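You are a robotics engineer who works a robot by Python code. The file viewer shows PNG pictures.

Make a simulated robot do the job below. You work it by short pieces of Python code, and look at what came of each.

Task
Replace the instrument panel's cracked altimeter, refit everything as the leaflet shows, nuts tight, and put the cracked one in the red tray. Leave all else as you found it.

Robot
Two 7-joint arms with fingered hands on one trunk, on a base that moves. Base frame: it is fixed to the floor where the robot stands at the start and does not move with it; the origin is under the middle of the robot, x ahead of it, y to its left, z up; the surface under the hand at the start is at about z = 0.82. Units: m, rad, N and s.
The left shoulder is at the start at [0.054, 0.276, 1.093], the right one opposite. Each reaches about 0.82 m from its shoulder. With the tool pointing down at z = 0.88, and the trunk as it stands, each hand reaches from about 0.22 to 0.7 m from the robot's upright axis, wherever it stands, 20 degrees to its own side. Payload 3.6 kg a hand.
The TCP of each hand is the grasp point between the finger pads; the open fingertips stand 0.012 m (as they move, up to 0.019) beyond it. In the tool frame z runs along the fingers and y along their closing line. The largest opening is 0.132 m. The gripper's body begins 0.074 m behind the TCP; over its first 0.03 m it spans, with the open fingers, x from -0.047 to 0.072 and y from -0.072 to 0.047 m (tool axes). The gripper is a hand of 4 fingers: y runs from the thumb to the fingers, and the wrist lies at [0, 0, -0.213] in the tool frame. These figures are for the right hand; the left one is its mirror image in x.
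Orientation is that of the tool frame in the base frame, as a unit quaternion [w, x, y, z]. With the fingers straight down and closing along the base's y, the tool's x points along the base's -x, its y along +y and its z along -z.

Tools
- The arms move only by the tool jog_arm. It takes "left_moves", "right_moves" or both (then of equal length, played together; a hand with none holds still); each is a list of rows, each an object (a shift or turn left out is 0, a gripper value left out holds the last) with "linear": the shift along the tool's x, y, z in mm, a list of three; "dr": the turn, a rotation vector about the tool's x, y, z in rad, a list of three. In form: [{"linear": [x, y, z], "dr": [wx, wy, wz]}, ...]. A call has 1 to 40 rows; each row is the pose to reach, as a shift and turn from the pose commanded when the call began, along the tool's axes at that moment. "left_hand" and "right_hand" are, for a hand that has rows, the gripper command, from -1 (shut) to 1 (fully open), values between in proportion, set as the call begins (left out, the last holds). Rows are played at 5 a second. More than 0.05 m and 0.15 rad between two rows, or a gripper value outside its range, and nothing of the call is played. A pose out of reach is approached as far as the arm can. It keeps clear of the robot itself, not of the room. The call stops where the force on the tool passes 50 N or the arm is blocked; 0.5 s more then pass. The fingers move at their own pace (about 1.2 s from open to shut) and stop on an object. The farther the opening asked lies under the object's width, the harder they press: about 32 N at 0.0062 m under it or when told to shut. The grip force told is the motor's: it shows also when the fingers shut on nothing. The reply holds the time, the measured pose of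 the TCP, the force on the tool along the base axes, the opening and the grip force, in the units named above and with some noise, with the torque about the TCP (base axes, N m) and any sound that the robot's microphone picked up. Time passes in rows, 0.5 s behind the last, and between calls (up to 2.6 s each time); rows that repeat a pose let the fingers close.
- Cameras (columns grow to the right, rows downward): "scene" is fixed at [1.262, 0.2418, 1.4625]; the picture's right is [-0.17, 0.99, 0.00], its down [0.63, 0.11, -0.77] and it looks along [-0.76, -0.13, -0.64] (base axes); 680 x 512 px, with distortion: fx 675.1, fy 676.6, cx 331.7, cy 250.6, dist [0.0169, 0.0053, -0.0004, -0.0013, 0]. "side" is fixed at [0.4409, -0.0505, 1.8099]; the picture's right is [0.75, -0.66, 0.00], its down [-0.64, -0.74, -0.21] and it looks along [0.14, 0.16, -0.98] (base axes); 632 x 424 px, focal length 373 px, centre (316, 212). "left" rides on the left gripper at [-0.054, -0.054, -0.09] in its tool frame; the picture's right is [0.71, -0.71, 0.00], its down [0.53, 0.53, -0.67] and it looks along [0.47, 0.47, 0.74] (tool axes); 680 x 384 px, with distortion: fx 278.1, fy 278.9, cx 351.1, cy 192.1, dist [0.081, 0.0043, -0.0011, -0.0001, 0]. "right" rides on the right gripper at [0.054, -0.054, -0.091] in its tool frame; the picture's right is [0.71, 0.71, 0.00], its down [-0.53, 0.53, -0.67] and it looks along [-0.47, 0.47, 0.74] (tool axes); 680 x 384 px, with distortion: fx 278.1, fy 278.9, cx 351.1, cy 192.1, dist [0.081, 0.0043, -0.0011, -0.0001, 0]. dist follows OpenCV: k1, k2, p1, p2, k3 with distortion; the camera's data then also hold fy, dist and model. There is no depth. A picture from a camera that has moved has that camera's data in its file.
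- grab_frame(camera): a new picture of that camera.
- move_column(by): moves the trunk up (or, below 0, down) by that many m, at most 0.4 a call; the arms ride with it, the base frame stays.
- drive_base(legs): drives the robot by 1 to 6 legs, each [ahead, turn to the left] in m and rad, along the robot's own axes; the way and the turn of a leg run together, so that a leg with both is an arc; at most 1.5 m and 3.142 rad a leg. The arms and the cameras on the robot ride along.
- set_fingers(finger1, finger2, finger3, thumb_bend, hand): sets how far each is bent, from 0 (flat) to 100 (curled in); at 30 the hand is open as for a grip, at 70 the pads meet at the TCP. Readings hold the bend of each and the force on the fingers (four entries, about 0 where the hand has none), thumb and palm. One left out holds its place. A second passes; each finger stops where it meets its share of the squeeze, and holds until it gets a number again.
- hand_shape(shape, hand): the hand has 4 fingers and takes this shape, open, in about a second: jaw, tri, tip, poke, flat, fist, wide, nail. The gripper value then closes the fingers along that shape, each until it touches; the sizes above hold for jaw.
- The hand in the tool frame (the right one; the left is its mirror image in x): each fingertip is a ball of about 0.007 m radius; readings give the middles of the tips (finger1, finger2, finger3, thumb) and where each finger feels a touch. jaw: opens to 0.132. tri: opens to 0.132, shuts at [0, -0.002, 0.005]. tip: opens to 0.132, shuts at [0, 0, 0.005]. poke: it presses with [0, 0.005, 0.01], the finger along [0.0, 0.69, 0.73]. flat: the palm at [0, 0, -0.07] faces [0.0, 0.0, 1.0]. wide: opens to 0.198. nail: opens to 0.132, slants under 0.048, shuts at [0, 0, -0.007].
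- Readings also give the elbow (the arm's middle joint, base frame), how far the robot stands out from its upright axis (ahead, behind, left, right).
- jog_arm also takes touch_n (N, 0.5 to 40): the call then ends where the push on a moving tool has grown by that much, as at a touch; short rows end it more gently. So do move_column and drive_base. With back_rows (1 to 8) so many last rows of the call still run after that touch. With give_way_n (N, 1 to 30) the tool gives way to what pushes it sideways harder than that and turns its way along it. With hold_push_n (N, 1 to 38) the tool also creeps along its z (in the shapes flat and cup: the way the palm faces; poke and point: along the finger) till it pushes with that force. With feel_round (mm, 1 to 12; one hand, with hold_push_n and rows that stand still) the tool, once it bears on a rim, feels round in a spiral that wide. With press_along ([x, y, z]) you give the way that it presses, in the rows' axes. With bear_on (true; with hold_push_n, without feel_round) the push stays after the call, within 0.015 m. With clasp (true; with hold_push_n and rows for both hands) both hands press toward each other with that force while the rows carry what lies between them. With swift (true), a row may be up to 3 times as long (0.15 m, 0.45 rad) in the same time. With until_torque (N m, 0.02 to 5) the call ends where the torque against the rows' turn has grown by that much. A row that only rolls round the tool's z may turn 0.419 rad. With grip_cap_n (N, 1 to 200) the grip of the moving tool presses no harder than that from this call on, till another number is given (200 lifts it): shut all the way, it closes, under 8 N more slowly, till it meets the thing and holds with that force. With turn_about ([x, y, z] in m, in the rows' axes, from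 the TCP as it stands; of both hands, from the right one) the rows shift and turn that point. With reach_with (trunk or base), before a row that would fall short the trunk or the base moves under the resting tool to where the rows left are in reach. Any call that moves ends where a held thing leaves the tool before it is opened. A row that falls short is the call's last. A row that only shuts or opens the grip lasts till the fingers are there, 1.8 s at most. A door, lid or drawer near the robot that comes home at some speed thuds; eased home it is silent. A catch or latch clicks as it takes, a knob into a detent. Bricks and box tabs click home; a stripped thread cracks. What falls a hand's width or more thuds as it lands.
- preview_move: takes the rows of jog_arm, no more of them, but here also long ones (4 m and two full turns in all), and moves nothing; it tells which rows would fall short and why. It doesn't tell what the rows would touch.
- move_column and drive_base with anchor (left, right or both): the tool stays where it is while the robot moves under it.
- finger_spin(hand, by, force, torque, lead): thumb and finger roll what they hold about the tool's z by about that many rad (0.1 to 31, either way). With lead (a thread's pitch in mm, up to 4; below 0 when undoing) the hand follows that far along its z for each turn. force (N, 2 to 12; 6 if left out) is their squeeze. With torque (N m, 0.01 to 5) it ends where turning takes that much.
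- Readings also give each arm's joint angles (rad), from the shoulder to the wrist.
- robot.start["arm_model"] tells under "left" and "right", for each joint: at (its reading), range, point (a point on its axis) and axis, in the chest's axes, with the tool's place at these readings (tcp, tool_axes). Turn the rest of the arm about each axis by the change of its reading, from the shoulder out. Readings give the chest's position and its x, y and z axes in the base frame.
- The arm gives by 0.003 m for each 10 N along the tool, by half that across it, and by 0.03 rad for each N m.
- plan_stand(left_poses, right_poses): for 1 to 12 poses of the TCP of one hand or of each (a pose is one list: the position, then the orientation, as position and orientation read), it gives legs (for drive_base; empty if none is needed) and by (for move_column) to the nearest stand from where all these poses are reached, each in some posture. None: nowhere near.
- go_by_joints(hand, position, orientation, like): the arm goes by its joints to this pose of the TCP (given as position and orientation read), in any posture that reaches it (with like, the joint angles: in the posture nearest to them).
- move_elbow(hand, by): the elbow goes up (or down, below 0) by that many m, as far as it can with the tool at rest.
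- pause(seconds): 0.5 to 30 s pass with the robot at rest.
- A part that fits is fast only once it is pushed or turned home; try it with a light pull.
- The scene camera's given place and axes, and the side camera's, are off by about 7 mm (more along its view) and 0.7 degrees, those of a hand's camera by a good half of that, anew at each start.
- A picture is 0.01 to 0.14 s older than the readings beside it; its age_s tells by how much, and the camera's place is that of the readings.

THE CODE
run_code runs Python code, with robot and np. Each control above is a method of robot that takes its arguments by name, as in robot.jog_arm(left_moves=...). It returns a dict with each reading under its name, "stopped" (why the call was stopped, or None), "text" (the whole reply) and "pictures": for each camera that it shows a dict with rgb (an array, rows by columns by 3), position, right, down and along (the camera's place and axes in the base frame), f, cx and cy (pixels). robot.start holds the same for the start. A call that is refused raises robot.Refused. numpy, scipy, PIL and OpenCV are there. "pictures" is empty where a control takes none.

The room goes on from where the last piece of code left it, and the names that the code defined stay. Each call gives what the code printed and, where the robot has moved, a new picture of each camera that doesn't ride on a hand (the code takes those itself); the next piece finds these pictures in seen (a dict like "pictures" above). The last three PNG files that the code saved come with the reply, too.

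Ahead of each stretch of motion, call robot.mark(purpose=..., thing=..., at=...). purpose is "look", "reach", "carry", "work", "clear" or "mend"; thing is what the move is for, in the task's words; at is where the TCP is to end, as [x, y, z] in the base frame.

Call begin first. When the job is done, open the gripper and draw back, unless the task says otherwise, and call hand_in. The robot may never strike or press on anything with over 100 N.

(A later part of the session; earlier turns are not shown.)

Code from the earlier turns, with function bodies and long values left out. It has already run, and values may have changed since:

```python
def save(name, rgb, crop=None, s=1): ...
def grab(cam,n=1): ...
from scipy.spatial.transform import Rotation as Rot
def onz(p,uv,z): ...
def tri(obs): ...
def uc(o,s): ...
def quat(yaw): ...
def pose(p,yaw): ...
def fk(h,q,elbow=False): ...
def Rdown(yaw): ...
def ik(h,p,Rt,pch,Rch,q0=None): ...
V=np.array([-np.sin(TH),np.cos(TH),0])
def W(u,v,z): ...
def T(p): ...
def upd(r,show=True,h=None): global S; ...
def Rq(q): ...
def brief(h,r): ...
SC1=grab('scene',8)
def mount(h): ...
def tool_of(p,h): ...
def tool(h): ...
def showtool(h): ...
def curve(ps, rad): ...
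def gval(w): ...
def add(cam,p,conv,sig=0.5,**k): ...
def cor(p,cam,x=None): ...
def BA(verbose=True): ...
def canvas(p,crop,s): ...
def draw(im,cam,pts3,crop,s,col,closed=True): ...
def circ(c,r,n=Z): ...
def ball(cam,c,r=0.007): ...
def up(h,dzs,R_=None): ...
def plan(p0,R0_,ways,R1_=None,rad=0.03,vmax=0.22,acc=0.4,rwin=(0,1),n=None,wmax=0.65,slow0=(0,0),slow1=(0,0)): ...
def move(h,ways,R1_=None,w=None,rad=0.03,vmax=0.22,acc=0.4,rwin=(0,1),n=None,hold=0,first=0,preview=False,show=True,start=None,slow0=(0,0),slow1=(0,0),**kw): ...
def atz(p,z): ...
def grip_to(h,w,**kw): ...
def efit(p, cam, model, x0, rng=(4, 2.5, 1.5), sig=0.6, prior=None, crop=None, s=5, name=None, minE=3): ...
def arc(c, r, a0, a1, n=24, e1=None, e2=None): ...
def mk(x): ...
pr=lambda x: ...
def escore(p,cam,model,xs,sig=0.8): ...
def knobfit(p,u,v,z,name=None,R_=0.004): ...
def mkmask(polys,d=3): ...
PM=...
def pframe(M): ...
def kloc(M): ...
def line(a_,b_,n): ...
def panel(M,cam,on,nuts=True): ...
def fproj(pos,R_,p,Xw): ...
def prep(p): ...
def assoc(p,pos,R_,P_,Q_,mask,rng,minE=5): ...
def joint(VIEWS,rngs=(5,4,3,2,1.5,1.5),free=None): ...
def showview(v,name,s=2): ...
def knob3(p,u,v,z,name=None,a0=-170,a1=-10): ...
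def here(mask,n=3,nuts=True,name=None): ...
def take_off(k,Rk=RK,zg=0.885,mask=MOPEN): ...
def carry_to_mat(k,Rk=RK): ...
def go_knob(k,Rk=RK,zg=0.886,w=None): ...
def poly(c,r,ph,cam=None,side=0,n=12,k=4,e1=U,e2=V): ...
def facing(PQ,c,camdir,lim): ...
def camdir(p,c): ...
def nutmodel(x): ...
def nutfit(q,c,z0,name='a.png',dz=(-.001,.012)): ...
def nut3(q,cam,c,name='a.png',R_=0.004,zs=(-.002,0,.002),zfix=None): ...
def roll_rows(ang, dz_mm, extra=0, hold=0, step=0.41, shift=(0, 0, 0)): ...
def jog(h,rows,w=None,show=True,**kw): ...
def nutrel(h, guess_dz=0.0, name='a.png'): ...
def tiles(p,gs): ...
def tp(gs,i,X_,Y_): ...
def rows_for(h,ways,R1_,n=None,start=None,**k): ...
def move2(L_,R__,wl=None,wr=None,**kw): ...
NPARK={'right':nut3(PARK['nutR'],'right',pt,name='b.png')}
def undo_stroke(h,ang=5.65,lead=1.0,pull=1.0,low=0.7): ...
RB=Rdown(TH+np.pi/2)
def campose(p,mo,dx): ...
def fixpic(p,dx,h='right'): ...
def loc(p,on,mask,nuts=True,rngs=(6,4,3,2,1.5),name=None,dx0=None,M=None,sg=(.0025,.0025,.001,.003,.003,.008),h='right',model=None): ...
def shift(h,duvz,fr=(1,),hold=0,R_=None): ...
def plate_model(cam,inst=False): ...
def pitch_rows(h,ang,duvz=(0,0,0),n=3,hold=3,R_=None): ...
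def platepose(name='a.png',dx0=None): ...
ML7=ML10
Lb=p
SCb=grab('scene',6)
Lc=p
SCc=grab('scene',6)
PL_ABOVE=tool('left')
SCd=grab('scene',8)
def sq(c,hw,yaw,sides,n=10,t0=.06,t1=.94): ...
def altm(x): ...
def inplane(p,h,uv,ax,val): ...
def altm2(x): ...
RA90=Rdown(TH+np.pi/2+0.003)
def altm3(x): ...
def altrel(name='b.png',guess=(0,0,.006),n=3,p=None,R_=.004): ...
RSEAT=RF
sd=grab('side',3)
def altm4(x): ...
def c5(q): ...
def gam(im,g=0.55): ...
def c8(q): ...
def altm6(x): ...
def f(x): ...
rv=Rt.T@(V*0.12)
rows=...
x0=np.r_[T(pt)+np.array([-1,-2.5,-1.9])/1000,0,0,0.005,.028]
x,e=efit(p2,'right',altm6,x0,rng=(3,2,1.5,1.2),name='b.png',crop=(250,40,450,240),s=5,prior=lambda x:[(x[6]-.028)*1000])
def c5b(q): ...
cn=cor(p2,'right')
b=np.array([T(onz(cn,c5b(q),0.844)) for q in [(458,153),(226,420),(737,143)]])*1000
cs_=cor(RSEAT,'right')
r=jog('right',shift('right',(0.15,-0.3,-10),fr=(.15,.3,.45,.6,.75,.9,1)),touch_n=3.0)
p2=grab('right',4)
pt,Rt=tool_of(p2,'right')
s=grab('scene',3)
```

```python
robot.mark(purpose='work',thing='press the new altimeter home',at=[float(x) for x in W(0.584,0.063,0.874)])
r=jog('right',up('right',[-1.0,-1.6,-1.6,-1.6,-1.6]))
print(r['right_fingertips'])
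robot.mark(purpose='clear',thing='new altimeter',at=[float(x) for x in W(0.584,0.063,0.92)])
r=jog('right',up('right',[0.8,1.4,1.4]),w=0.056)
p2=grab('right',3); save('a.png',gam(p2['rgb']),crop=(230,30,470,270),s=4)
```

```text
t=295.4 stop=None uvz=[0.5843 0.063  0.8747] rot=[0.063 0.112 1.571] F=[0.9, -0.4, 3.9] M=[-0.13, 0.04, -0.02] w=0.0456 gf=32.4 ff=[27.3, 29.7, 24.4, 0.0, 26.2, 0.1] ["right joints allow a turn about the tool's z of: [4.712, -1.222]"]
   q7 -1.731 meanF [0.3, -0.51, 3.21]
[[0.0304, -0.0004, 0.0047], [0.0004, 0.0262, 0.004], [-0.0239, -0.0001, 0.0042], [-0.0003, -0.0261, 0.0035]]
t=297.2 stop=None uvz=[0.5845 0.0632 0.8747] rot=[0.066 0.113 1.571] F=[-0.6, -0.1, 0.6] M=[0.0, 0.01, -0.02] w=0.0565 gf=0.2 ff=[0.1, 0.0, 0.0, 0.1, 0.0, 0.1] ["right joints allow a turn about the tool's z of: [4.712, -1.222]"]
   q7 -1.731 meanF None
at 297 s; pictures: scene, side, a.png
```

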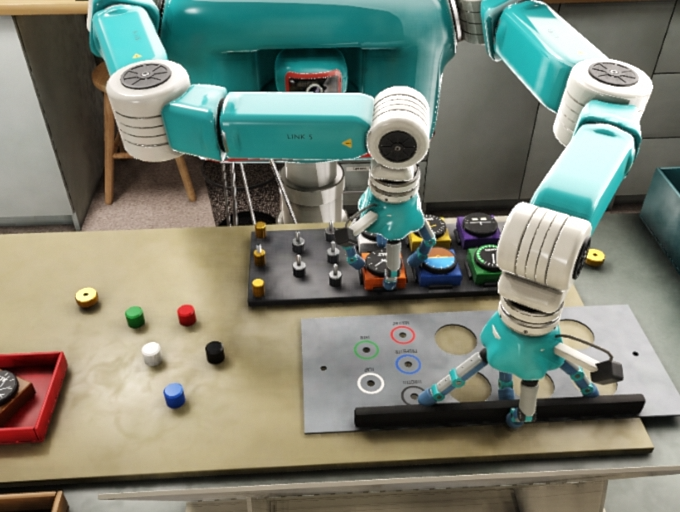

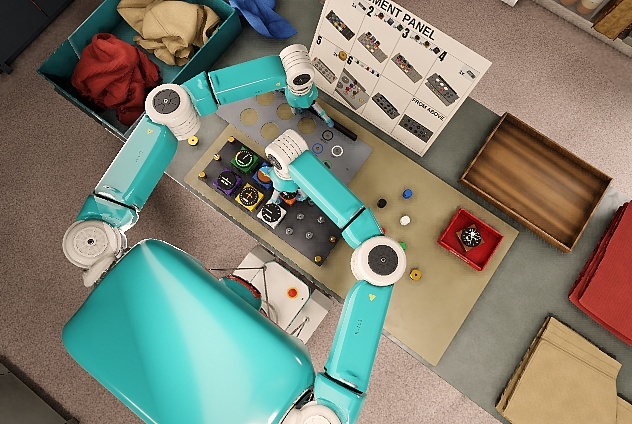

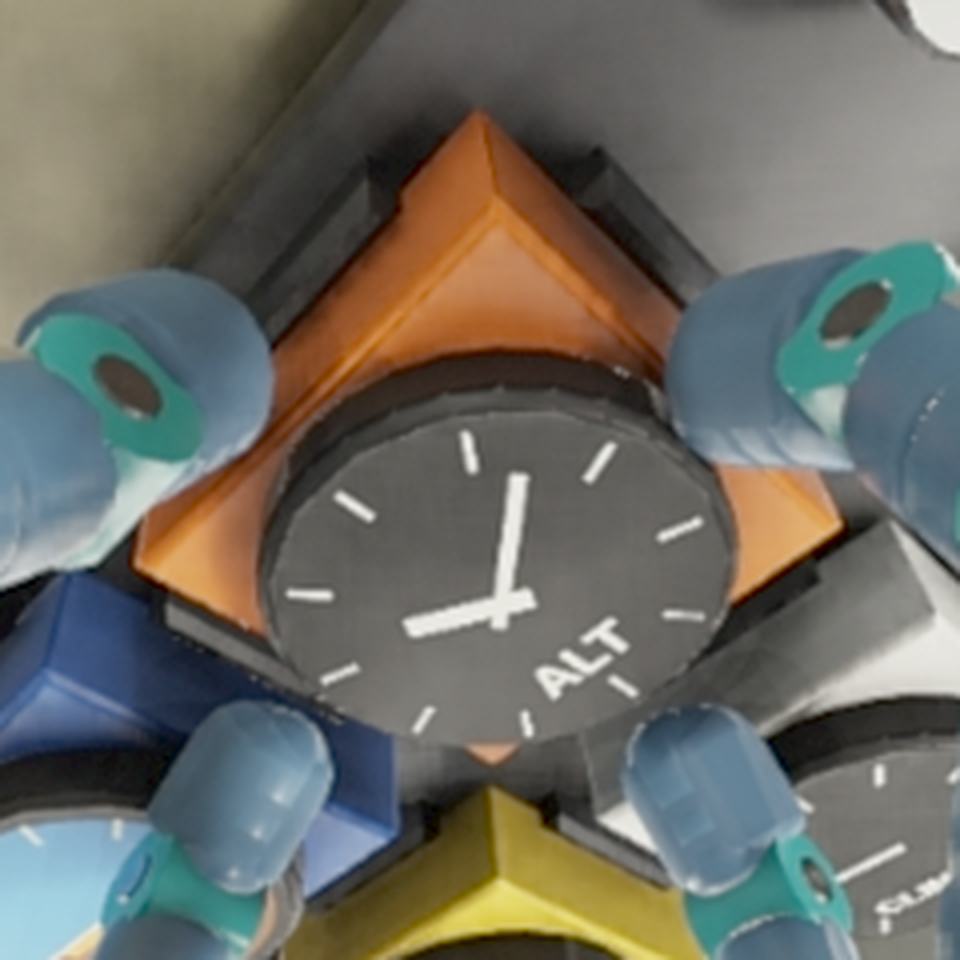

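```python
print(NPARK if not isinstance(NPARK,dict) else {k:(type(v)) for k,v in NPARK.items()})
robot.mark(purpose='reach',thing='right nut',at=[float(x) for x in W(0.602,-0.334,0.868)])
p0=T(tool('right')[0])
r=move('right',[W(p0[0],p0[1],0.925),W(0.602,-0.334,0.92),W(0.602,-0.334,0.868)],RA90,rad=0.03,slow0=(0.012,0.06),rwin=(0.15,0.8),hold=1)
p2=grab('right',3); save('a.png',p2['rgb'])
s=grab('scene',3); save('c.png',np.vstack([gam(s['rgb'][205:310,240:520],.7),gam(SCd['rgb'][205:310,240:520],.7)]),crop=(0,0,280,210),s=5)
```

```text
{'right': <class 'numpy.ndarray'>, 'left': <class 'numpy.ndarray'>}
t=300.5 stop=None uvz=[ 0.6028 -0.3351  0.8703] rot=[ 0.002 -0.002  1.574] F=[-0.5, -0.4, 0.3] M=[0.0, 0.01, -0.01] w=0.0566 gf=0.1 ff=[0.0, 0.0, 0.0, 0.0, 0.0, 0.0] ["right joints allow a turn about the tool's z of: [5.061, -0.698]"]
right true uvz [ 0.6006 -0.3347  0.8696] rot [ 0.0033 -0.0008  1.5722]
at 301 s; pictures: scene, side, a.png, c.png
```

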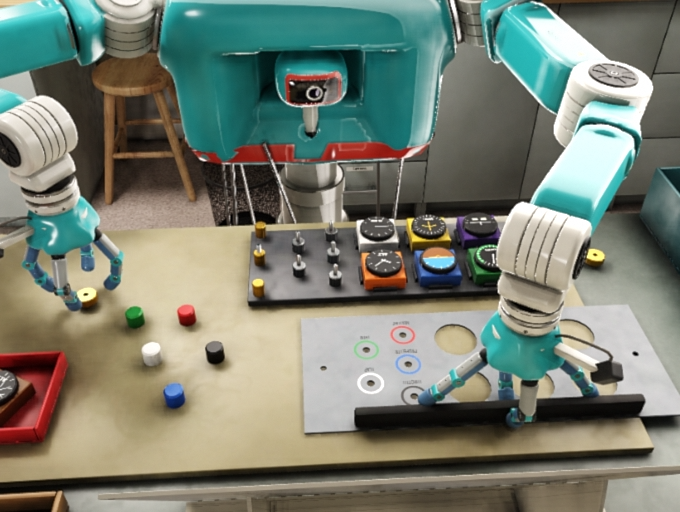

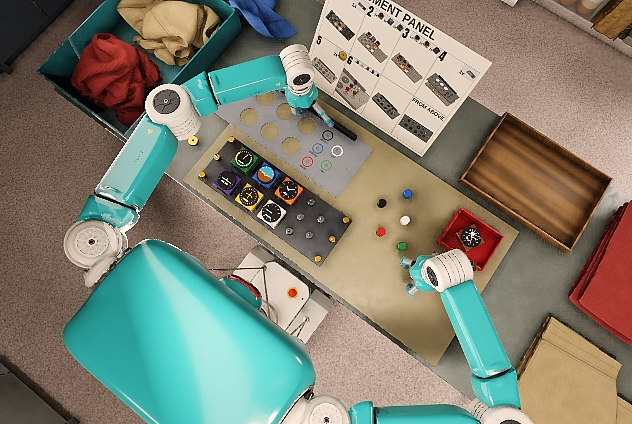

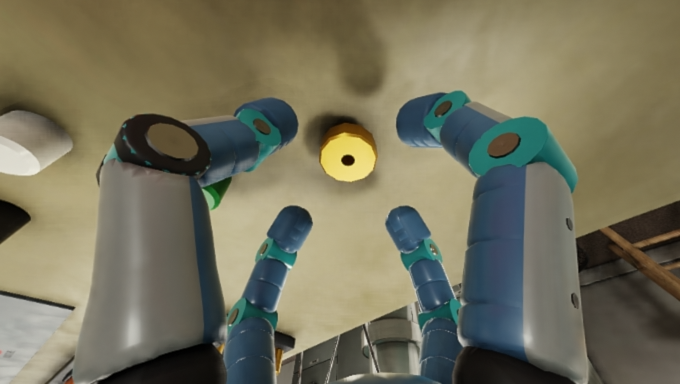

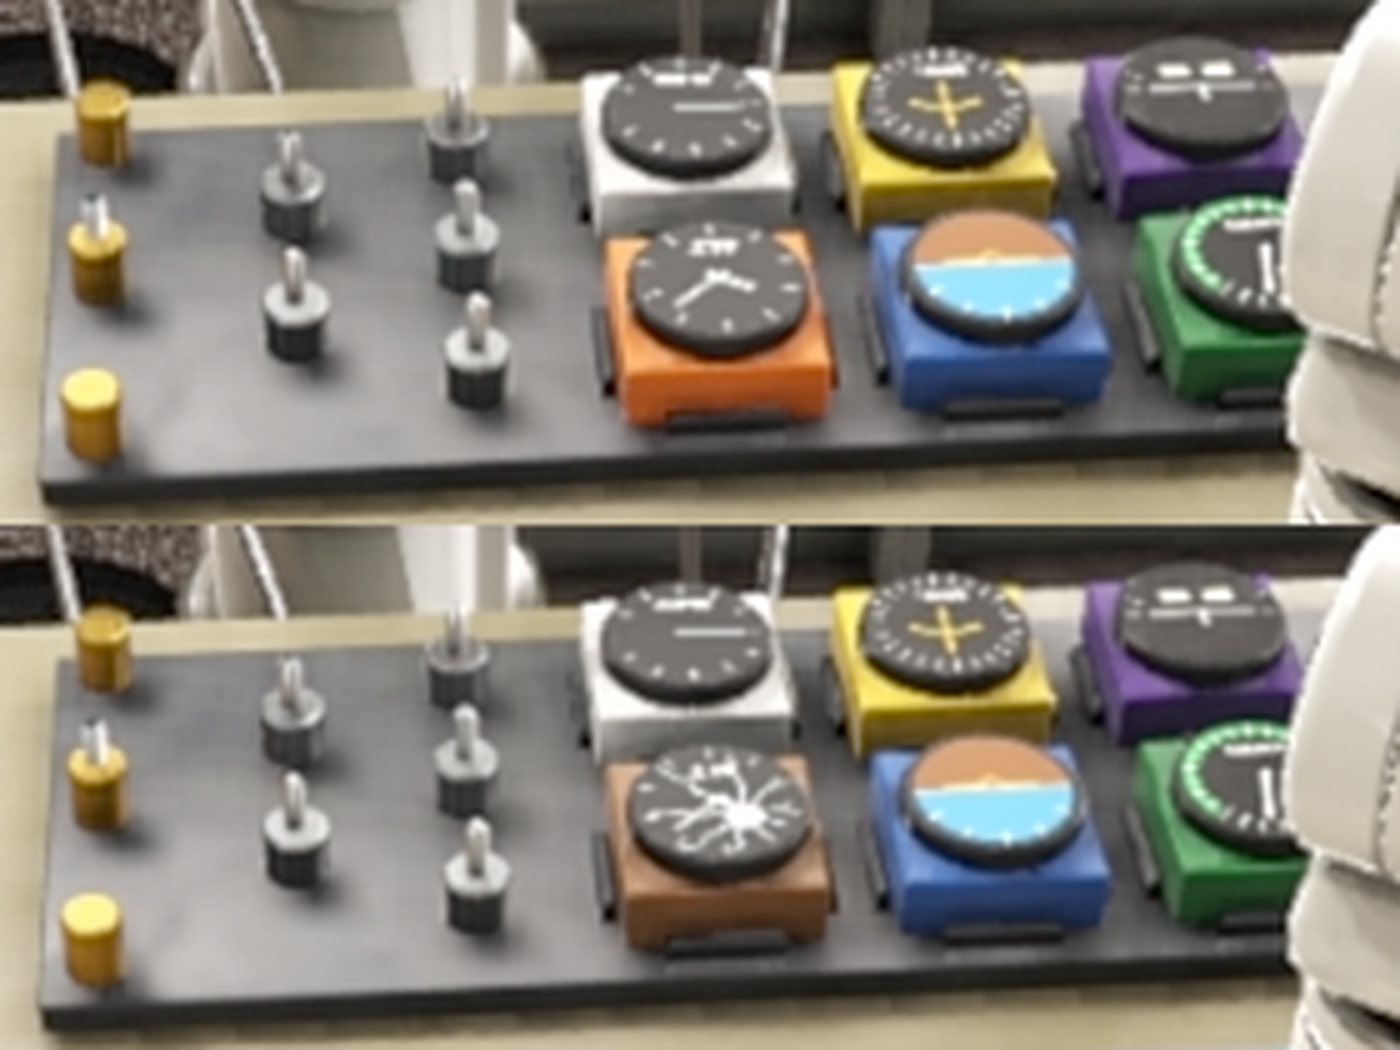

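```python
PLT,pl=platepose()
print(T(tool('left')[0]), T(Rot.from_matrix(tool('left')[1]@RB.T).as_rotvec()))
print(PL_ABOVE)
print(T(tool_of(Lc,'left')[0]),T(Rot.from_matrix(tool_of(Lc,'left')[1]@RB.T).as_rotvec()))
print(T(tool_of(Lb,'left')[0]),T(Rot.from_matrix(tool_of(Lb,'left')[1]@RB.T).as_rotvec()))
save('b.png',np.vstack([pl['rgb'],Lc['rgb'],Lb['rgb']]))
save('c.png',np.vstack([SCb['rgb'][170:340,220:620],SCc['rgb'][170:340,220:620]]),crop=(0,0,400,340),s=3)
```

```text
hand in plate frame [619.5312  96.1252 880.8982] [ 0.0045 -0.0621  0.001 ] plate tilt [-0.0064 -0.0007  0.0055] 198 0.12
[0.8079 0.1744 0.8495] [-0.0017 -0.0628  0.0067]
(array([0.5832, 0.232 , 0.9108]), array([[ 0.2296, -0.9714,  0.061 ],
       [-0.9733, -0.2293,  0.0126],
       [ 0.0018, -0.0622, -0.9981]]))
[0.6203 0.0959 0.9108] [-0.0016 -0.0623  0.0066]
[0.6187 0.0963 0.8847] [ 0.001  -0.0299  0.007 ]
at 301 s; pictures: a.png, b.png, c.png
```

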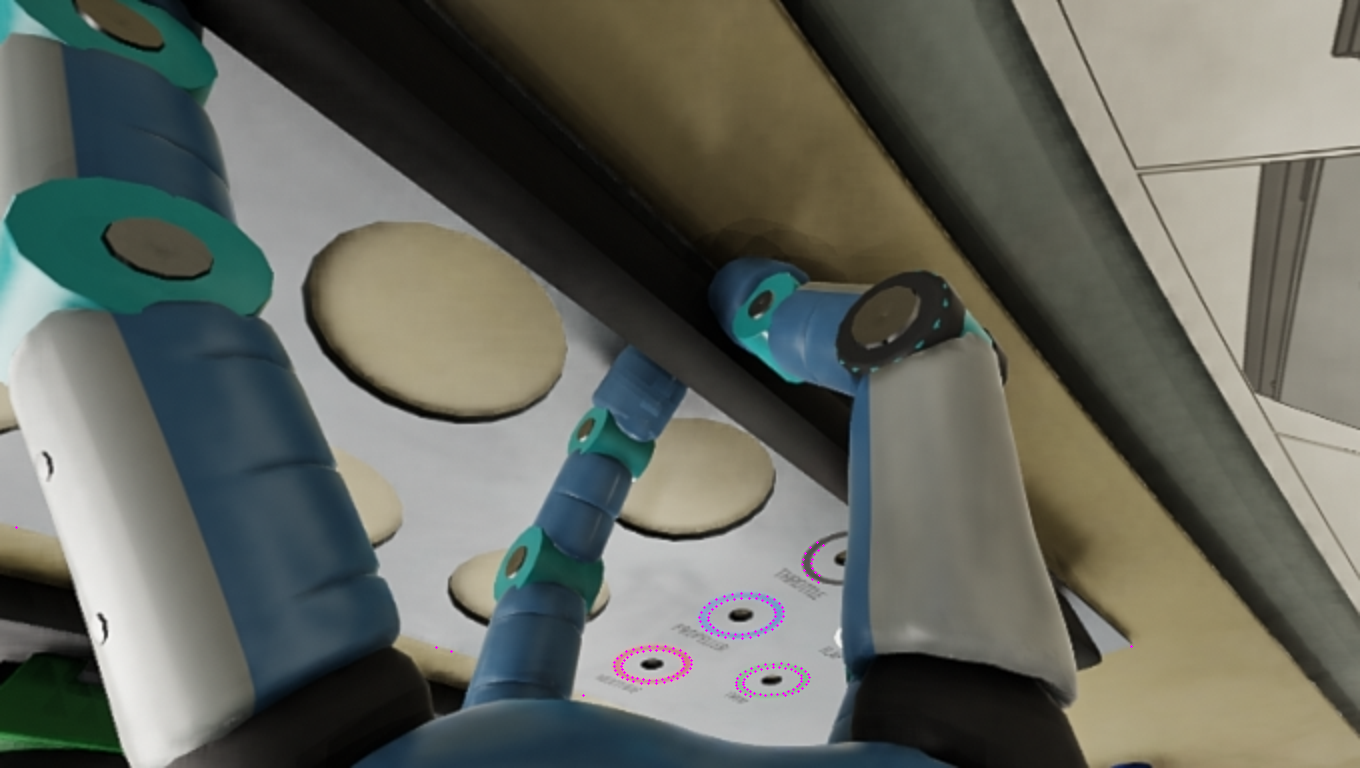

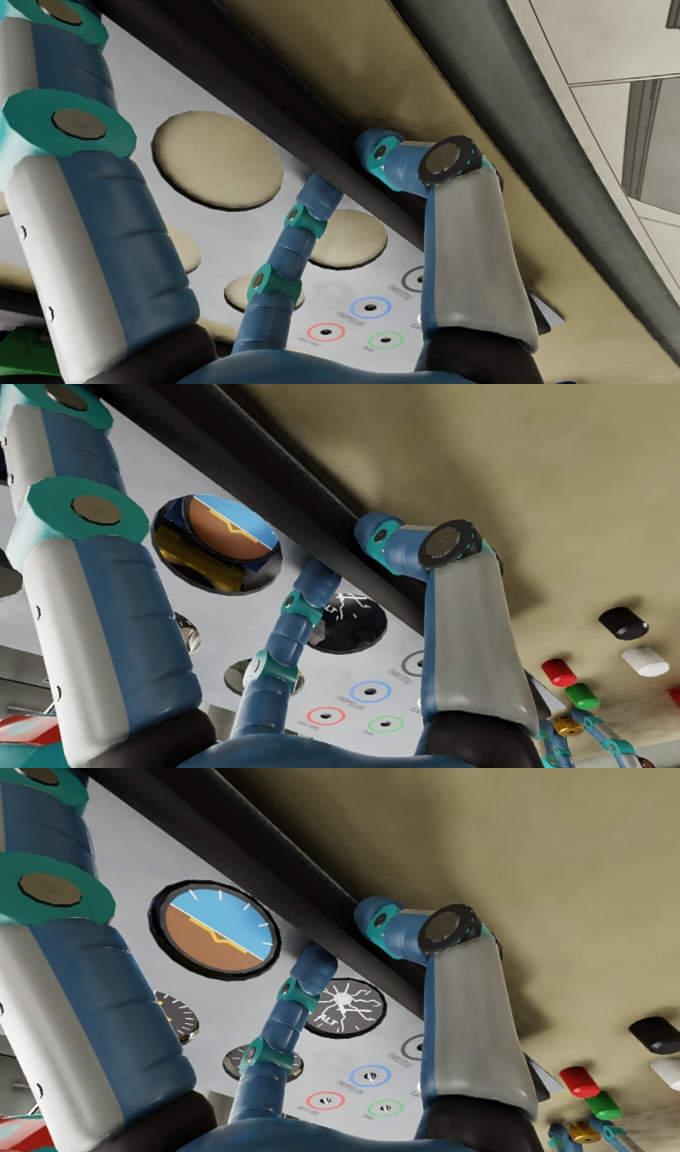

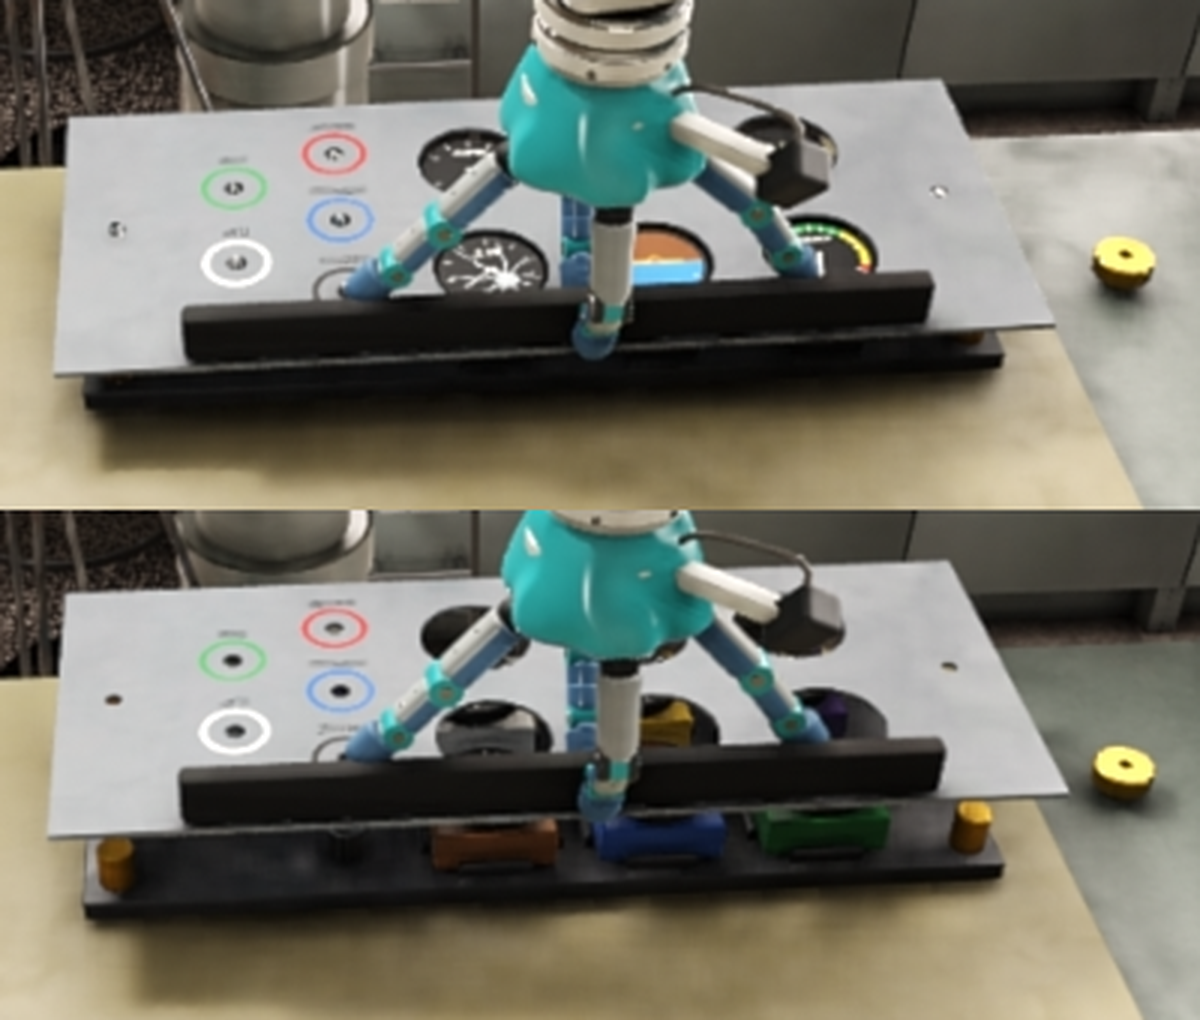

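```python
robot.mark(purpose='carry',thing='face plate back onto the panel',at=[float(x) for x in W(0.6195,0.096,0.881)])
pl0,Rl0=tool('left'); p0=T(pl0)
RPL2=Rot.from_rotvec(W(0.002,-0.0615,0.0066)).as_matrix()@RB
r=move('left',[W(p0[0],p0[1],0.915),W(0.6195,0.096,0.915),W(0.6195,0.096,0.9005)],RPL2,rad=0.018,vmax=0.12,acc=0.2,slow0=(0.012,0.04),slow1=(0.012,0.04),hold=2)
PLT,pl=platepose()
s=grab('scene',4); save('c.png',np.vstack([s['rgb'][170:340,220:620],SCb['rgb'][170:340,220:620]]),crop=(0,0,400,340),s=3)
```

```text
t=304.2 stop=None uvz=[0.6161 0.0977 0.8965] rot=[-0.034 -0.058  1.578] F=[0.1, -0.3, -2.5] M=[0.13, -0.14, 0.03] w=0.0766 gf=30.2 ff=[14.6, 5.4, 13.6, 0.0, 27.6, 0.1] ["left joints allow a turn about the tool's z of: [4.363, -1.571]"]
left true uvz [0.6174 0.0965 0.8985] rot [-0.0325 -0.0546  1.5763]
  hand in plate frame [619.5125  96.0893 880.8806] [ 0.0048 -0.0611  0.0008] plate tilt [-0.0037  0.004   0.0051] 198 0.06
at 304 s; pictures: scene, side, a.png, c.png
```

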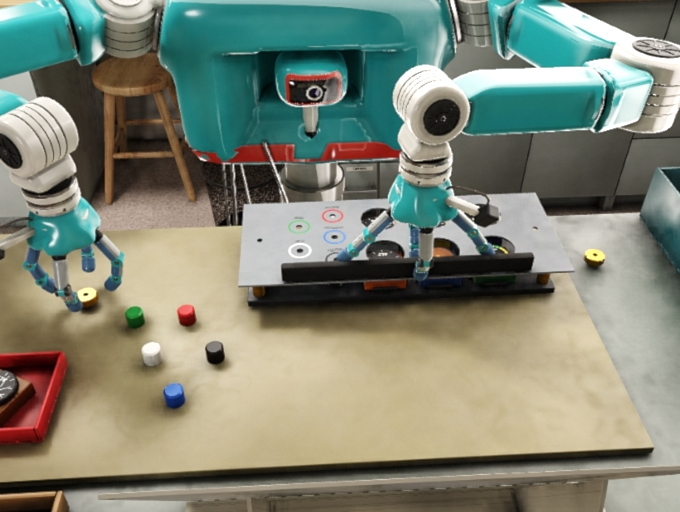

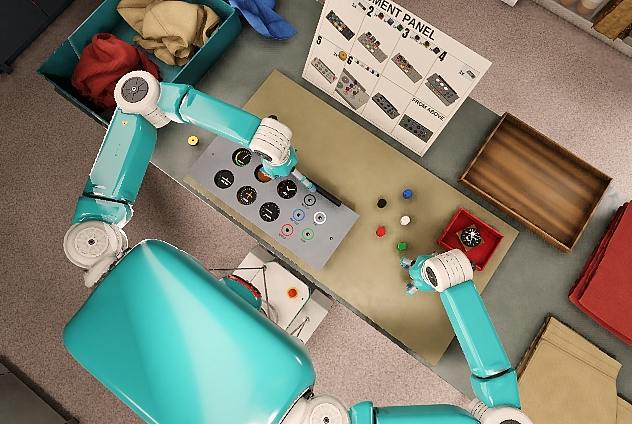

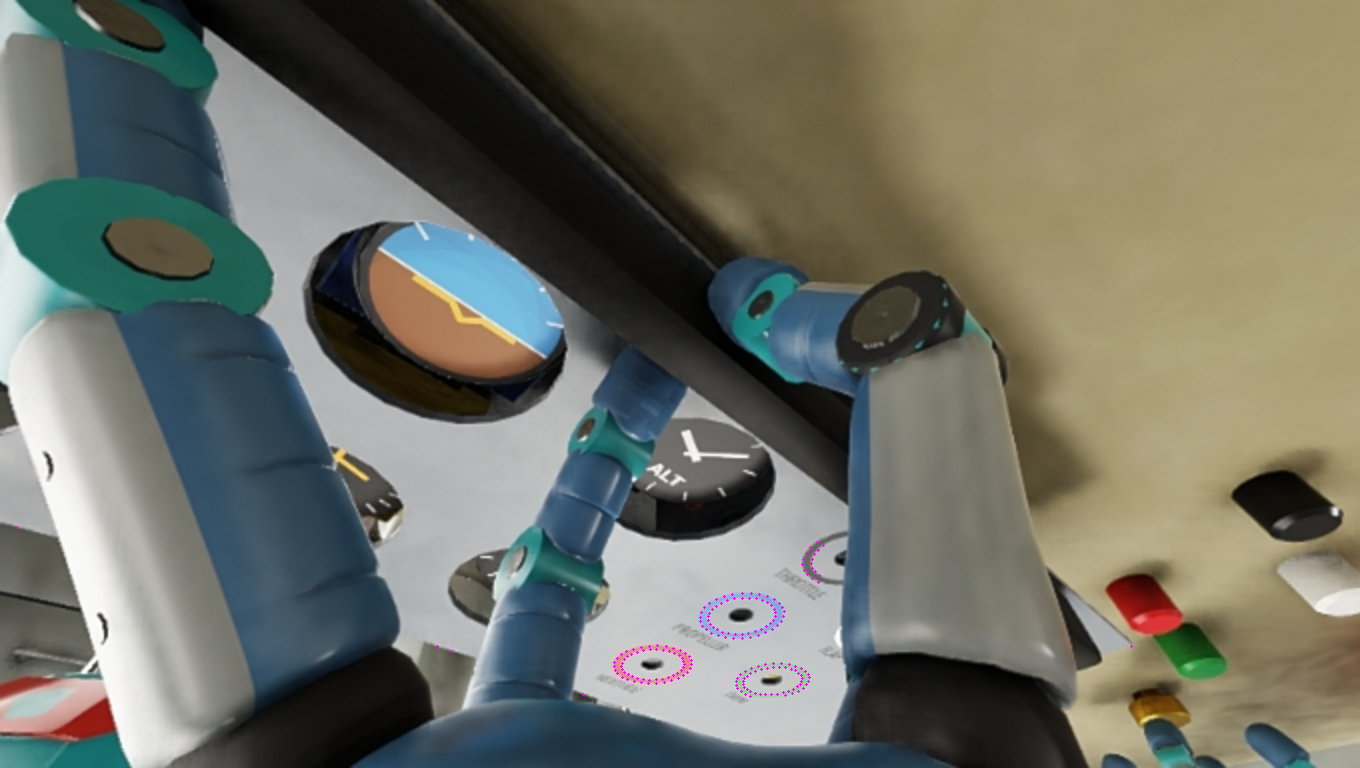

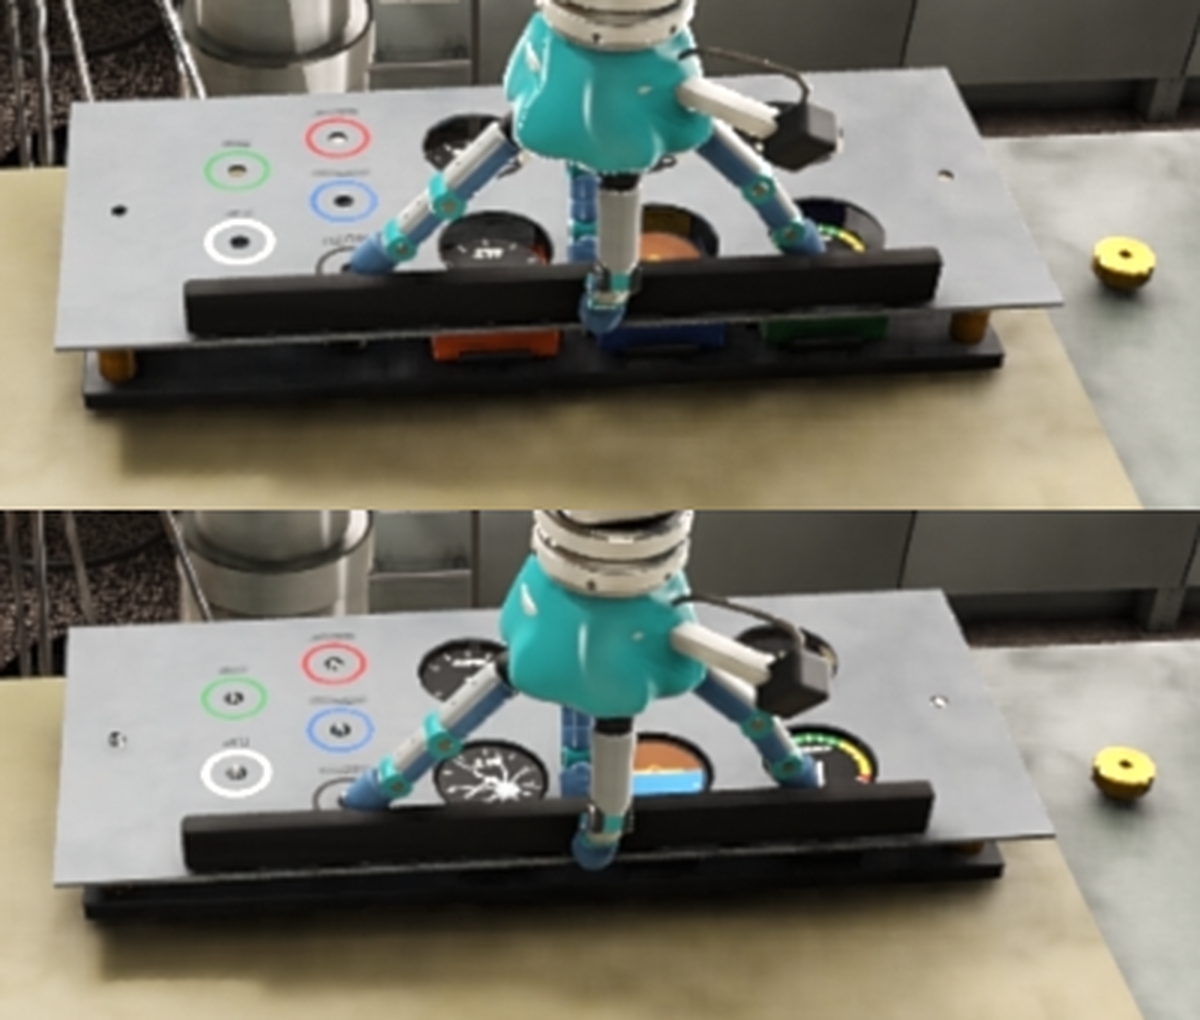

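```python
print(PM)
s=grab('scene',6); sd2=grab('side',6)
save('a.png',np.hstack([sd['rgb'][130:275,180:370],sd2['rgb'][130:275,180:370]]),crop=(0,0,380,145),s=4)
save('b.png',np.vstack([np.hstack([x['rgb'][225:265,245:285],x['rgb'][205:265,285:350][10:50],x['rgb'][215:255,515:555]]) for x in (SCd,s,SCb,SC1)]),crop=(0,0,145,160),s=8)
```

```text
{'u0': np.float64(0.5472812402690121), 'v0': 0.0835, 'zp': np.float64(0.8688877321355771), 'yaw': np.float64(0.0010101450982812929), 'kv1': np.float64(-0.09025909968846615), 'kv2': np.float64(-0.1381176683159595), 'ku1': np.float64(0.04782942693013839), 'ku2': np.float64(0.025916478520880772), 'ro': np.float64(0.01538127046942679), 'ri': np.float64(0.012401194298520615), 'iv0': np.float64(-0.025411024683864792), 'idv': np.float64(0.07423905707405869), 'iu1': np.float64(0.03703992126950784), 'iu2': np.float64(-0.03689390790294693), 'ir': np.float64(0.02337979065419829), 'ih': np.float64(0.004265846546433602), 'un': np.float64(-0.08463823882434025), 'uf': np.float64(0.08922226487130137), 'kh': np.float64(0.020723137026417385), 'vr': -0.216, 'vl': 0.216, 'nv': np.float64(-0.1917488974600376), 'nh': np.float64(0.014303919140881294), 'nr': np.float64(0.013389431397348056), 'nvl': 0.191}
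at 304 s; pictures: a.png, b.png
```

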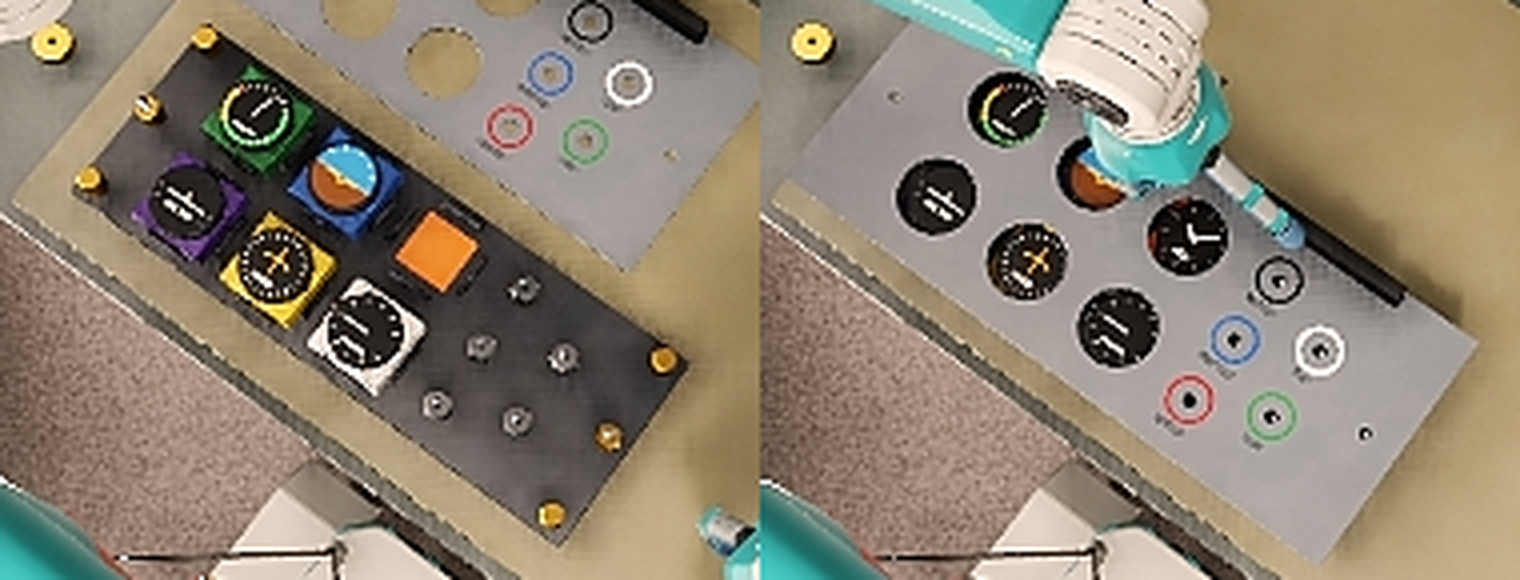

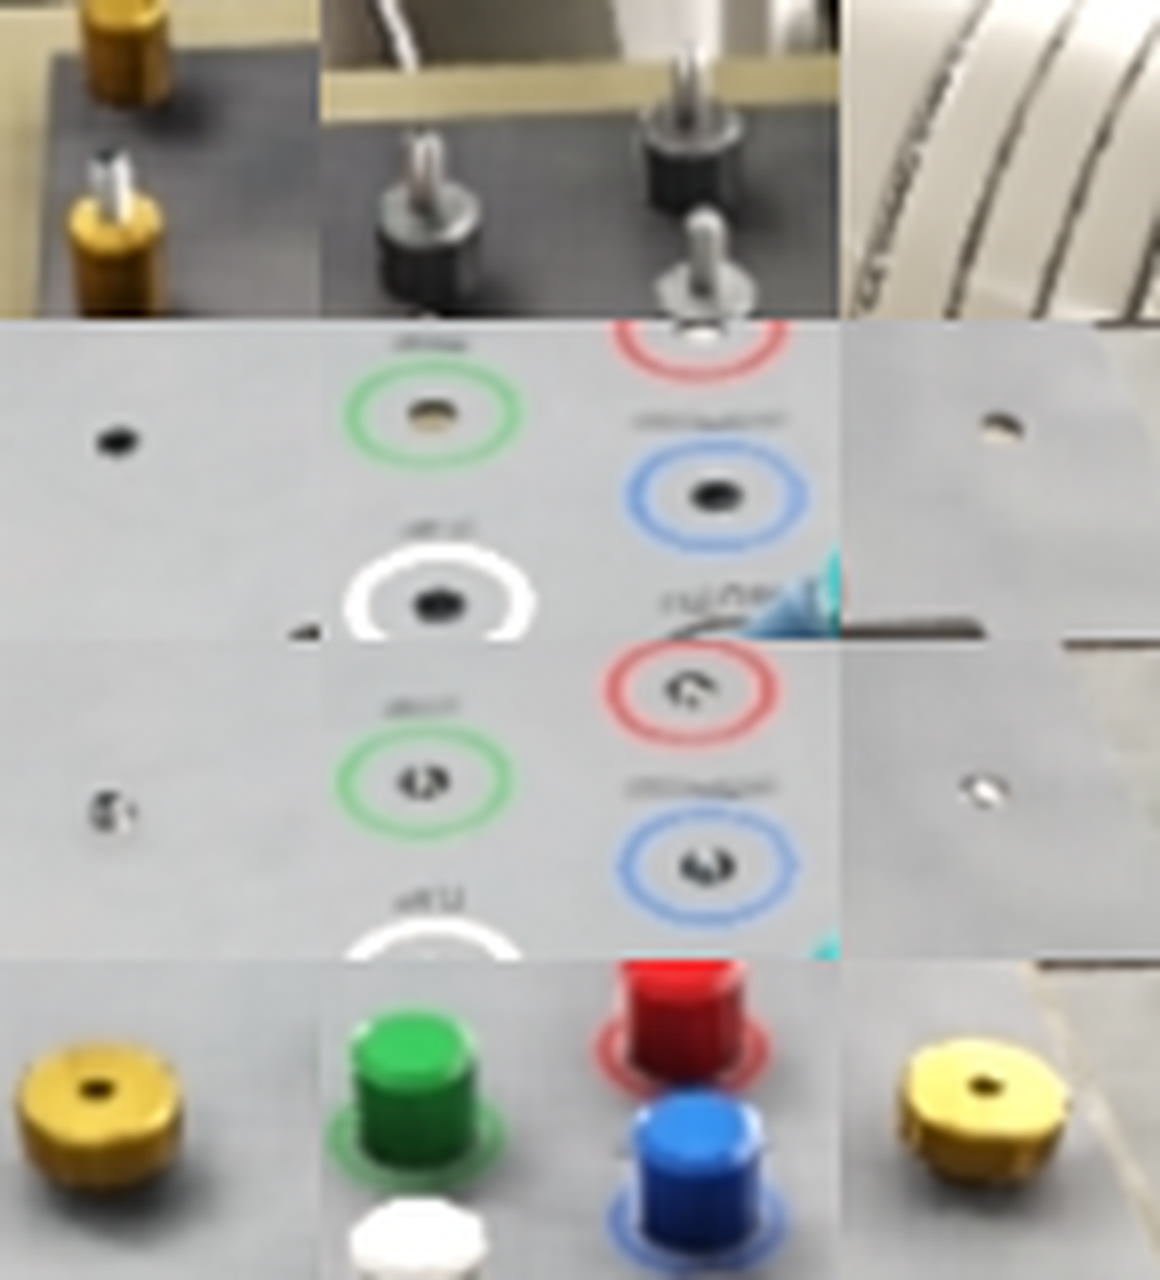

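```python
PO=W(PM['u0'],PM['v0'],PM['zp'])
def pmod(sel):
    Pf,e1,e2=pframe(PM); out=[]
    for k,(a_,b_) in kloc(PM).items():
        if k=='black': continue
        c=Pf(a_,b_); out+=[arc(c,PM['ro'],0,348,24),arc(c,PM['ri'],0,348,24)]
    un,uf=PM['un'],PM['uf']
    if sel=='scene': out+=[line(Pf(un,-.21),Pf(un,-.03),30),line(Pf(un,.10),Pf(un,.21),25),line(Pf(un+.005,-.2165),Pf(uf-.005,-.2165),30),line(Pf(un+.005,.2165),Pf(uf-.005,.2165),30)]
    else: out+=[line(Pf(un,-.21),Pf(un,.21),60),line(Pf(un+.005,-.2165),Pf(uf-.005,-.2165),30),line(Pf(un+.005,.2165),Pf(.02,.2165),20),line(Pf(uf,-.21),Pf(uf,-.17),8)]
    def m(x):
        Rr=Rot.from_rotvec(W(*x[3:6])); t=PO+W(*x[:3]); return [(t+Rr.apply(a-PO),t+Rr.apply(b-PO)) for a,b in out]
    return m
def pfit(p,cam,x0,name=None,fixz=None,tilt=None):
    def pr(x):
        o=[0.]
        if fixz is not None: o.append((x[2]-fixz)*1e4)
        if tilt is not None: o+=[(x[3]-tilt[0])*500,(x[4]-tilt[1])*500]
        return o
    x,e=efit(p,cam,pmod(cam),x0,rng=(2,1.2,1),sig=.5,prior=pr,name=name,crop=(230,180,590,310) if cam=='scene' else (175,125,375,280),s=4); print(cam,np.round(x[:3]*1000,2),np.round(x[3:],4),round(e,3)); return x
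xb=pfit(SCb,'scene',[0,0,.005,0,0,.006],name='a.png')
xc=pfit(SCc,'scene',[0,0,.030,0,0,.006])
xn=pfit(s,'scene',[-.002,.001,.017,-.004,.004,.005],name='b.png')
xs_=pfit(sd2,'side',[-.002,.001,.017,-.004,.004,.005],fixz=.017,tilt=(-.004,.004),name='c.png')
x1=pfit(SC1,'scene',[0,0,0,0,0,0],fixz=0,tilt=(0,0))
```

```text
scene [0.74 2.45 6.03] [-0.0056  0.0245  0.0063] 0.188
scene [-2.67  2.54 26.73] [-0.0016  0.0052  0.0062] 0.186
scene [-5.52  1.89 14.81] [ 0.0134 -0.006  -0.0083] 0.243
side [-4.    4.88 17.01] [-0.0211  0.004   0.0069] 0.169
scene [0.58 0.69 0.01] [0.     0.0002 0.0032] 0.254
at 304 s; pictures: a.png, b.png, c.png
```

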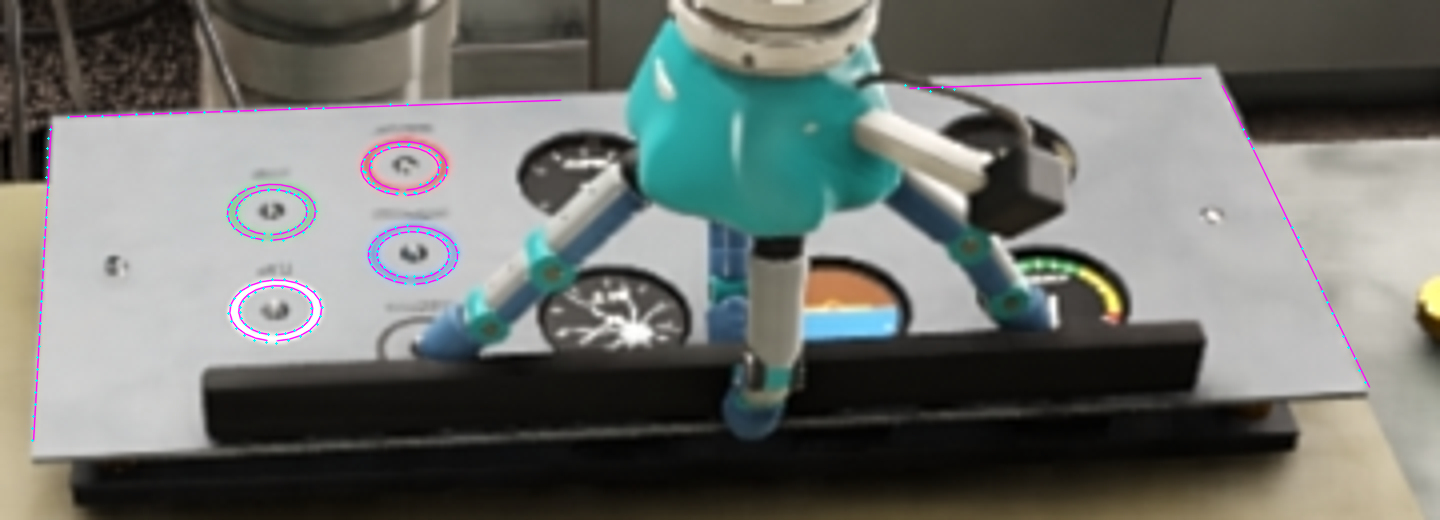

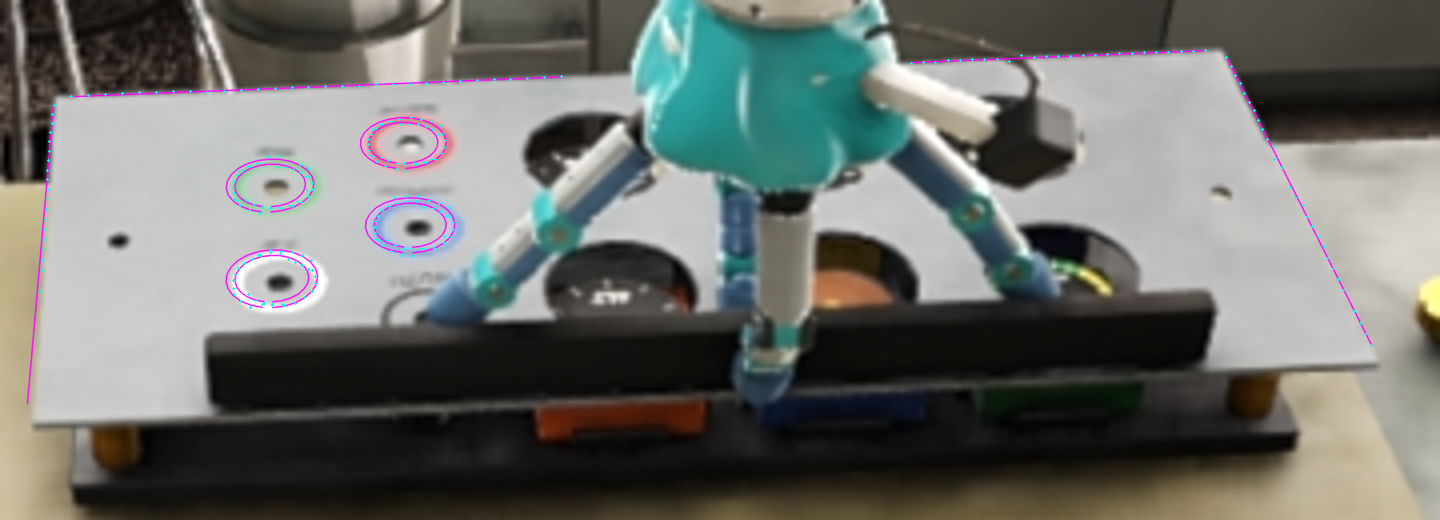

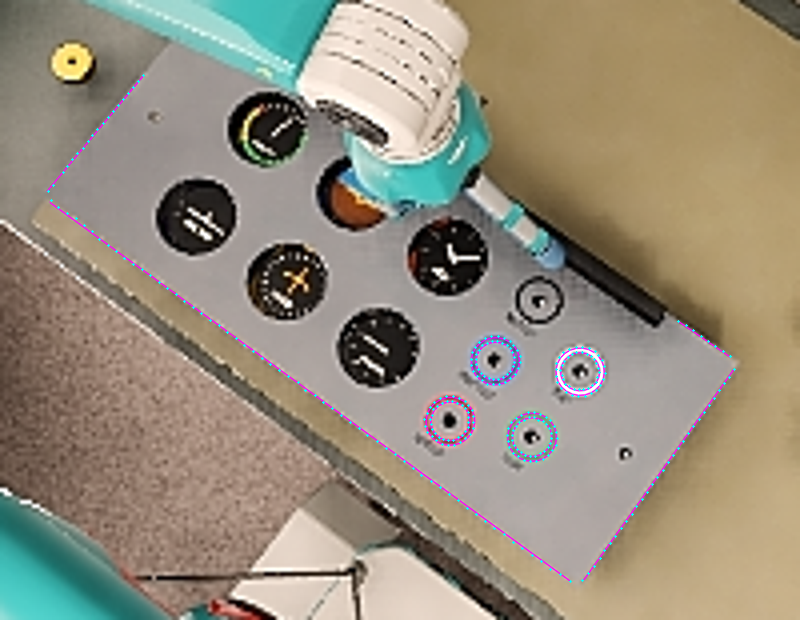

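```python
def inplate(p,dz):
    q,dx,n_,e=loc(p,[],ML7,h='left',model=plate_model,sg=(.1,.1,.1,.2,.2,.2),dx0=np.r_[0,0,-dz,0,0,-.005]); s_=tool_of(q,'left')
    print('  hand',T(s_[0])*1000,T(Rot.from_matrix(s_[1]@RB.T).as_rotvec()),n_,round(e,2)); return q
qb=inplate(Lb,.005); qn=inplate(pl,.0175); qc=inplate(Lc,.030)
Pf,e1,e2=pframe(PM); cA=T(Pf(PM['iu1'],PM['iv0']+PM['idv'],PM['ih'])); print(cA)
def dial(q,dz,r,a0,a1,name):
    m=lambda x:[arc(W(*x[:3]),r,a0,a1,50)]
    xs=[(cA[0]+i,cA[1]+j,cA[2]-dz) for i in np.arange(-.005,.0051,.0005) for j in np.arange(-.005,.0051,.0005)]
    x0=xs[int(np.argmax(escore(q,'left',m,xs)))]
    x,e=efit(q,'left',m,x0,rng=(2,1.5,1.5),name=name,crop=(140,95,300,225),s=6); print(r,(x-cA)*1000,round(e,2)); return x
for r_ in (.0212,):
    dial(qb,.005,r_,0,350,'a.png'); dial(qn,.0175,r_,60,300,'b.png'); dial(qc,.030,r_,90,270,'c.png')
```

```text
hand [619.5182  95.5577 879.708 ] [-0.0048 -0.0651  0.0005] 197 0.11
  hand [619.5323  96.1063 880.8933] [ 0.0048 -0.0611  0.0007] 198 0.03
  hand [619.4516  95.587  880.1085] [ 0.0044 -0.0559 -0.0001] 198 0.12
[0.5843 0.1324 0.8732]
0.0212 [ 1.1276 -0.0549 -4.0536] 0.22
0.0212 [  1.634   -1.8757 -16.2775] 0.07
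0.0212 [ -1.0653  -0.5871 -29.6092] 0.03
at 304 s; pictures: a.png, b.png, c.png
```

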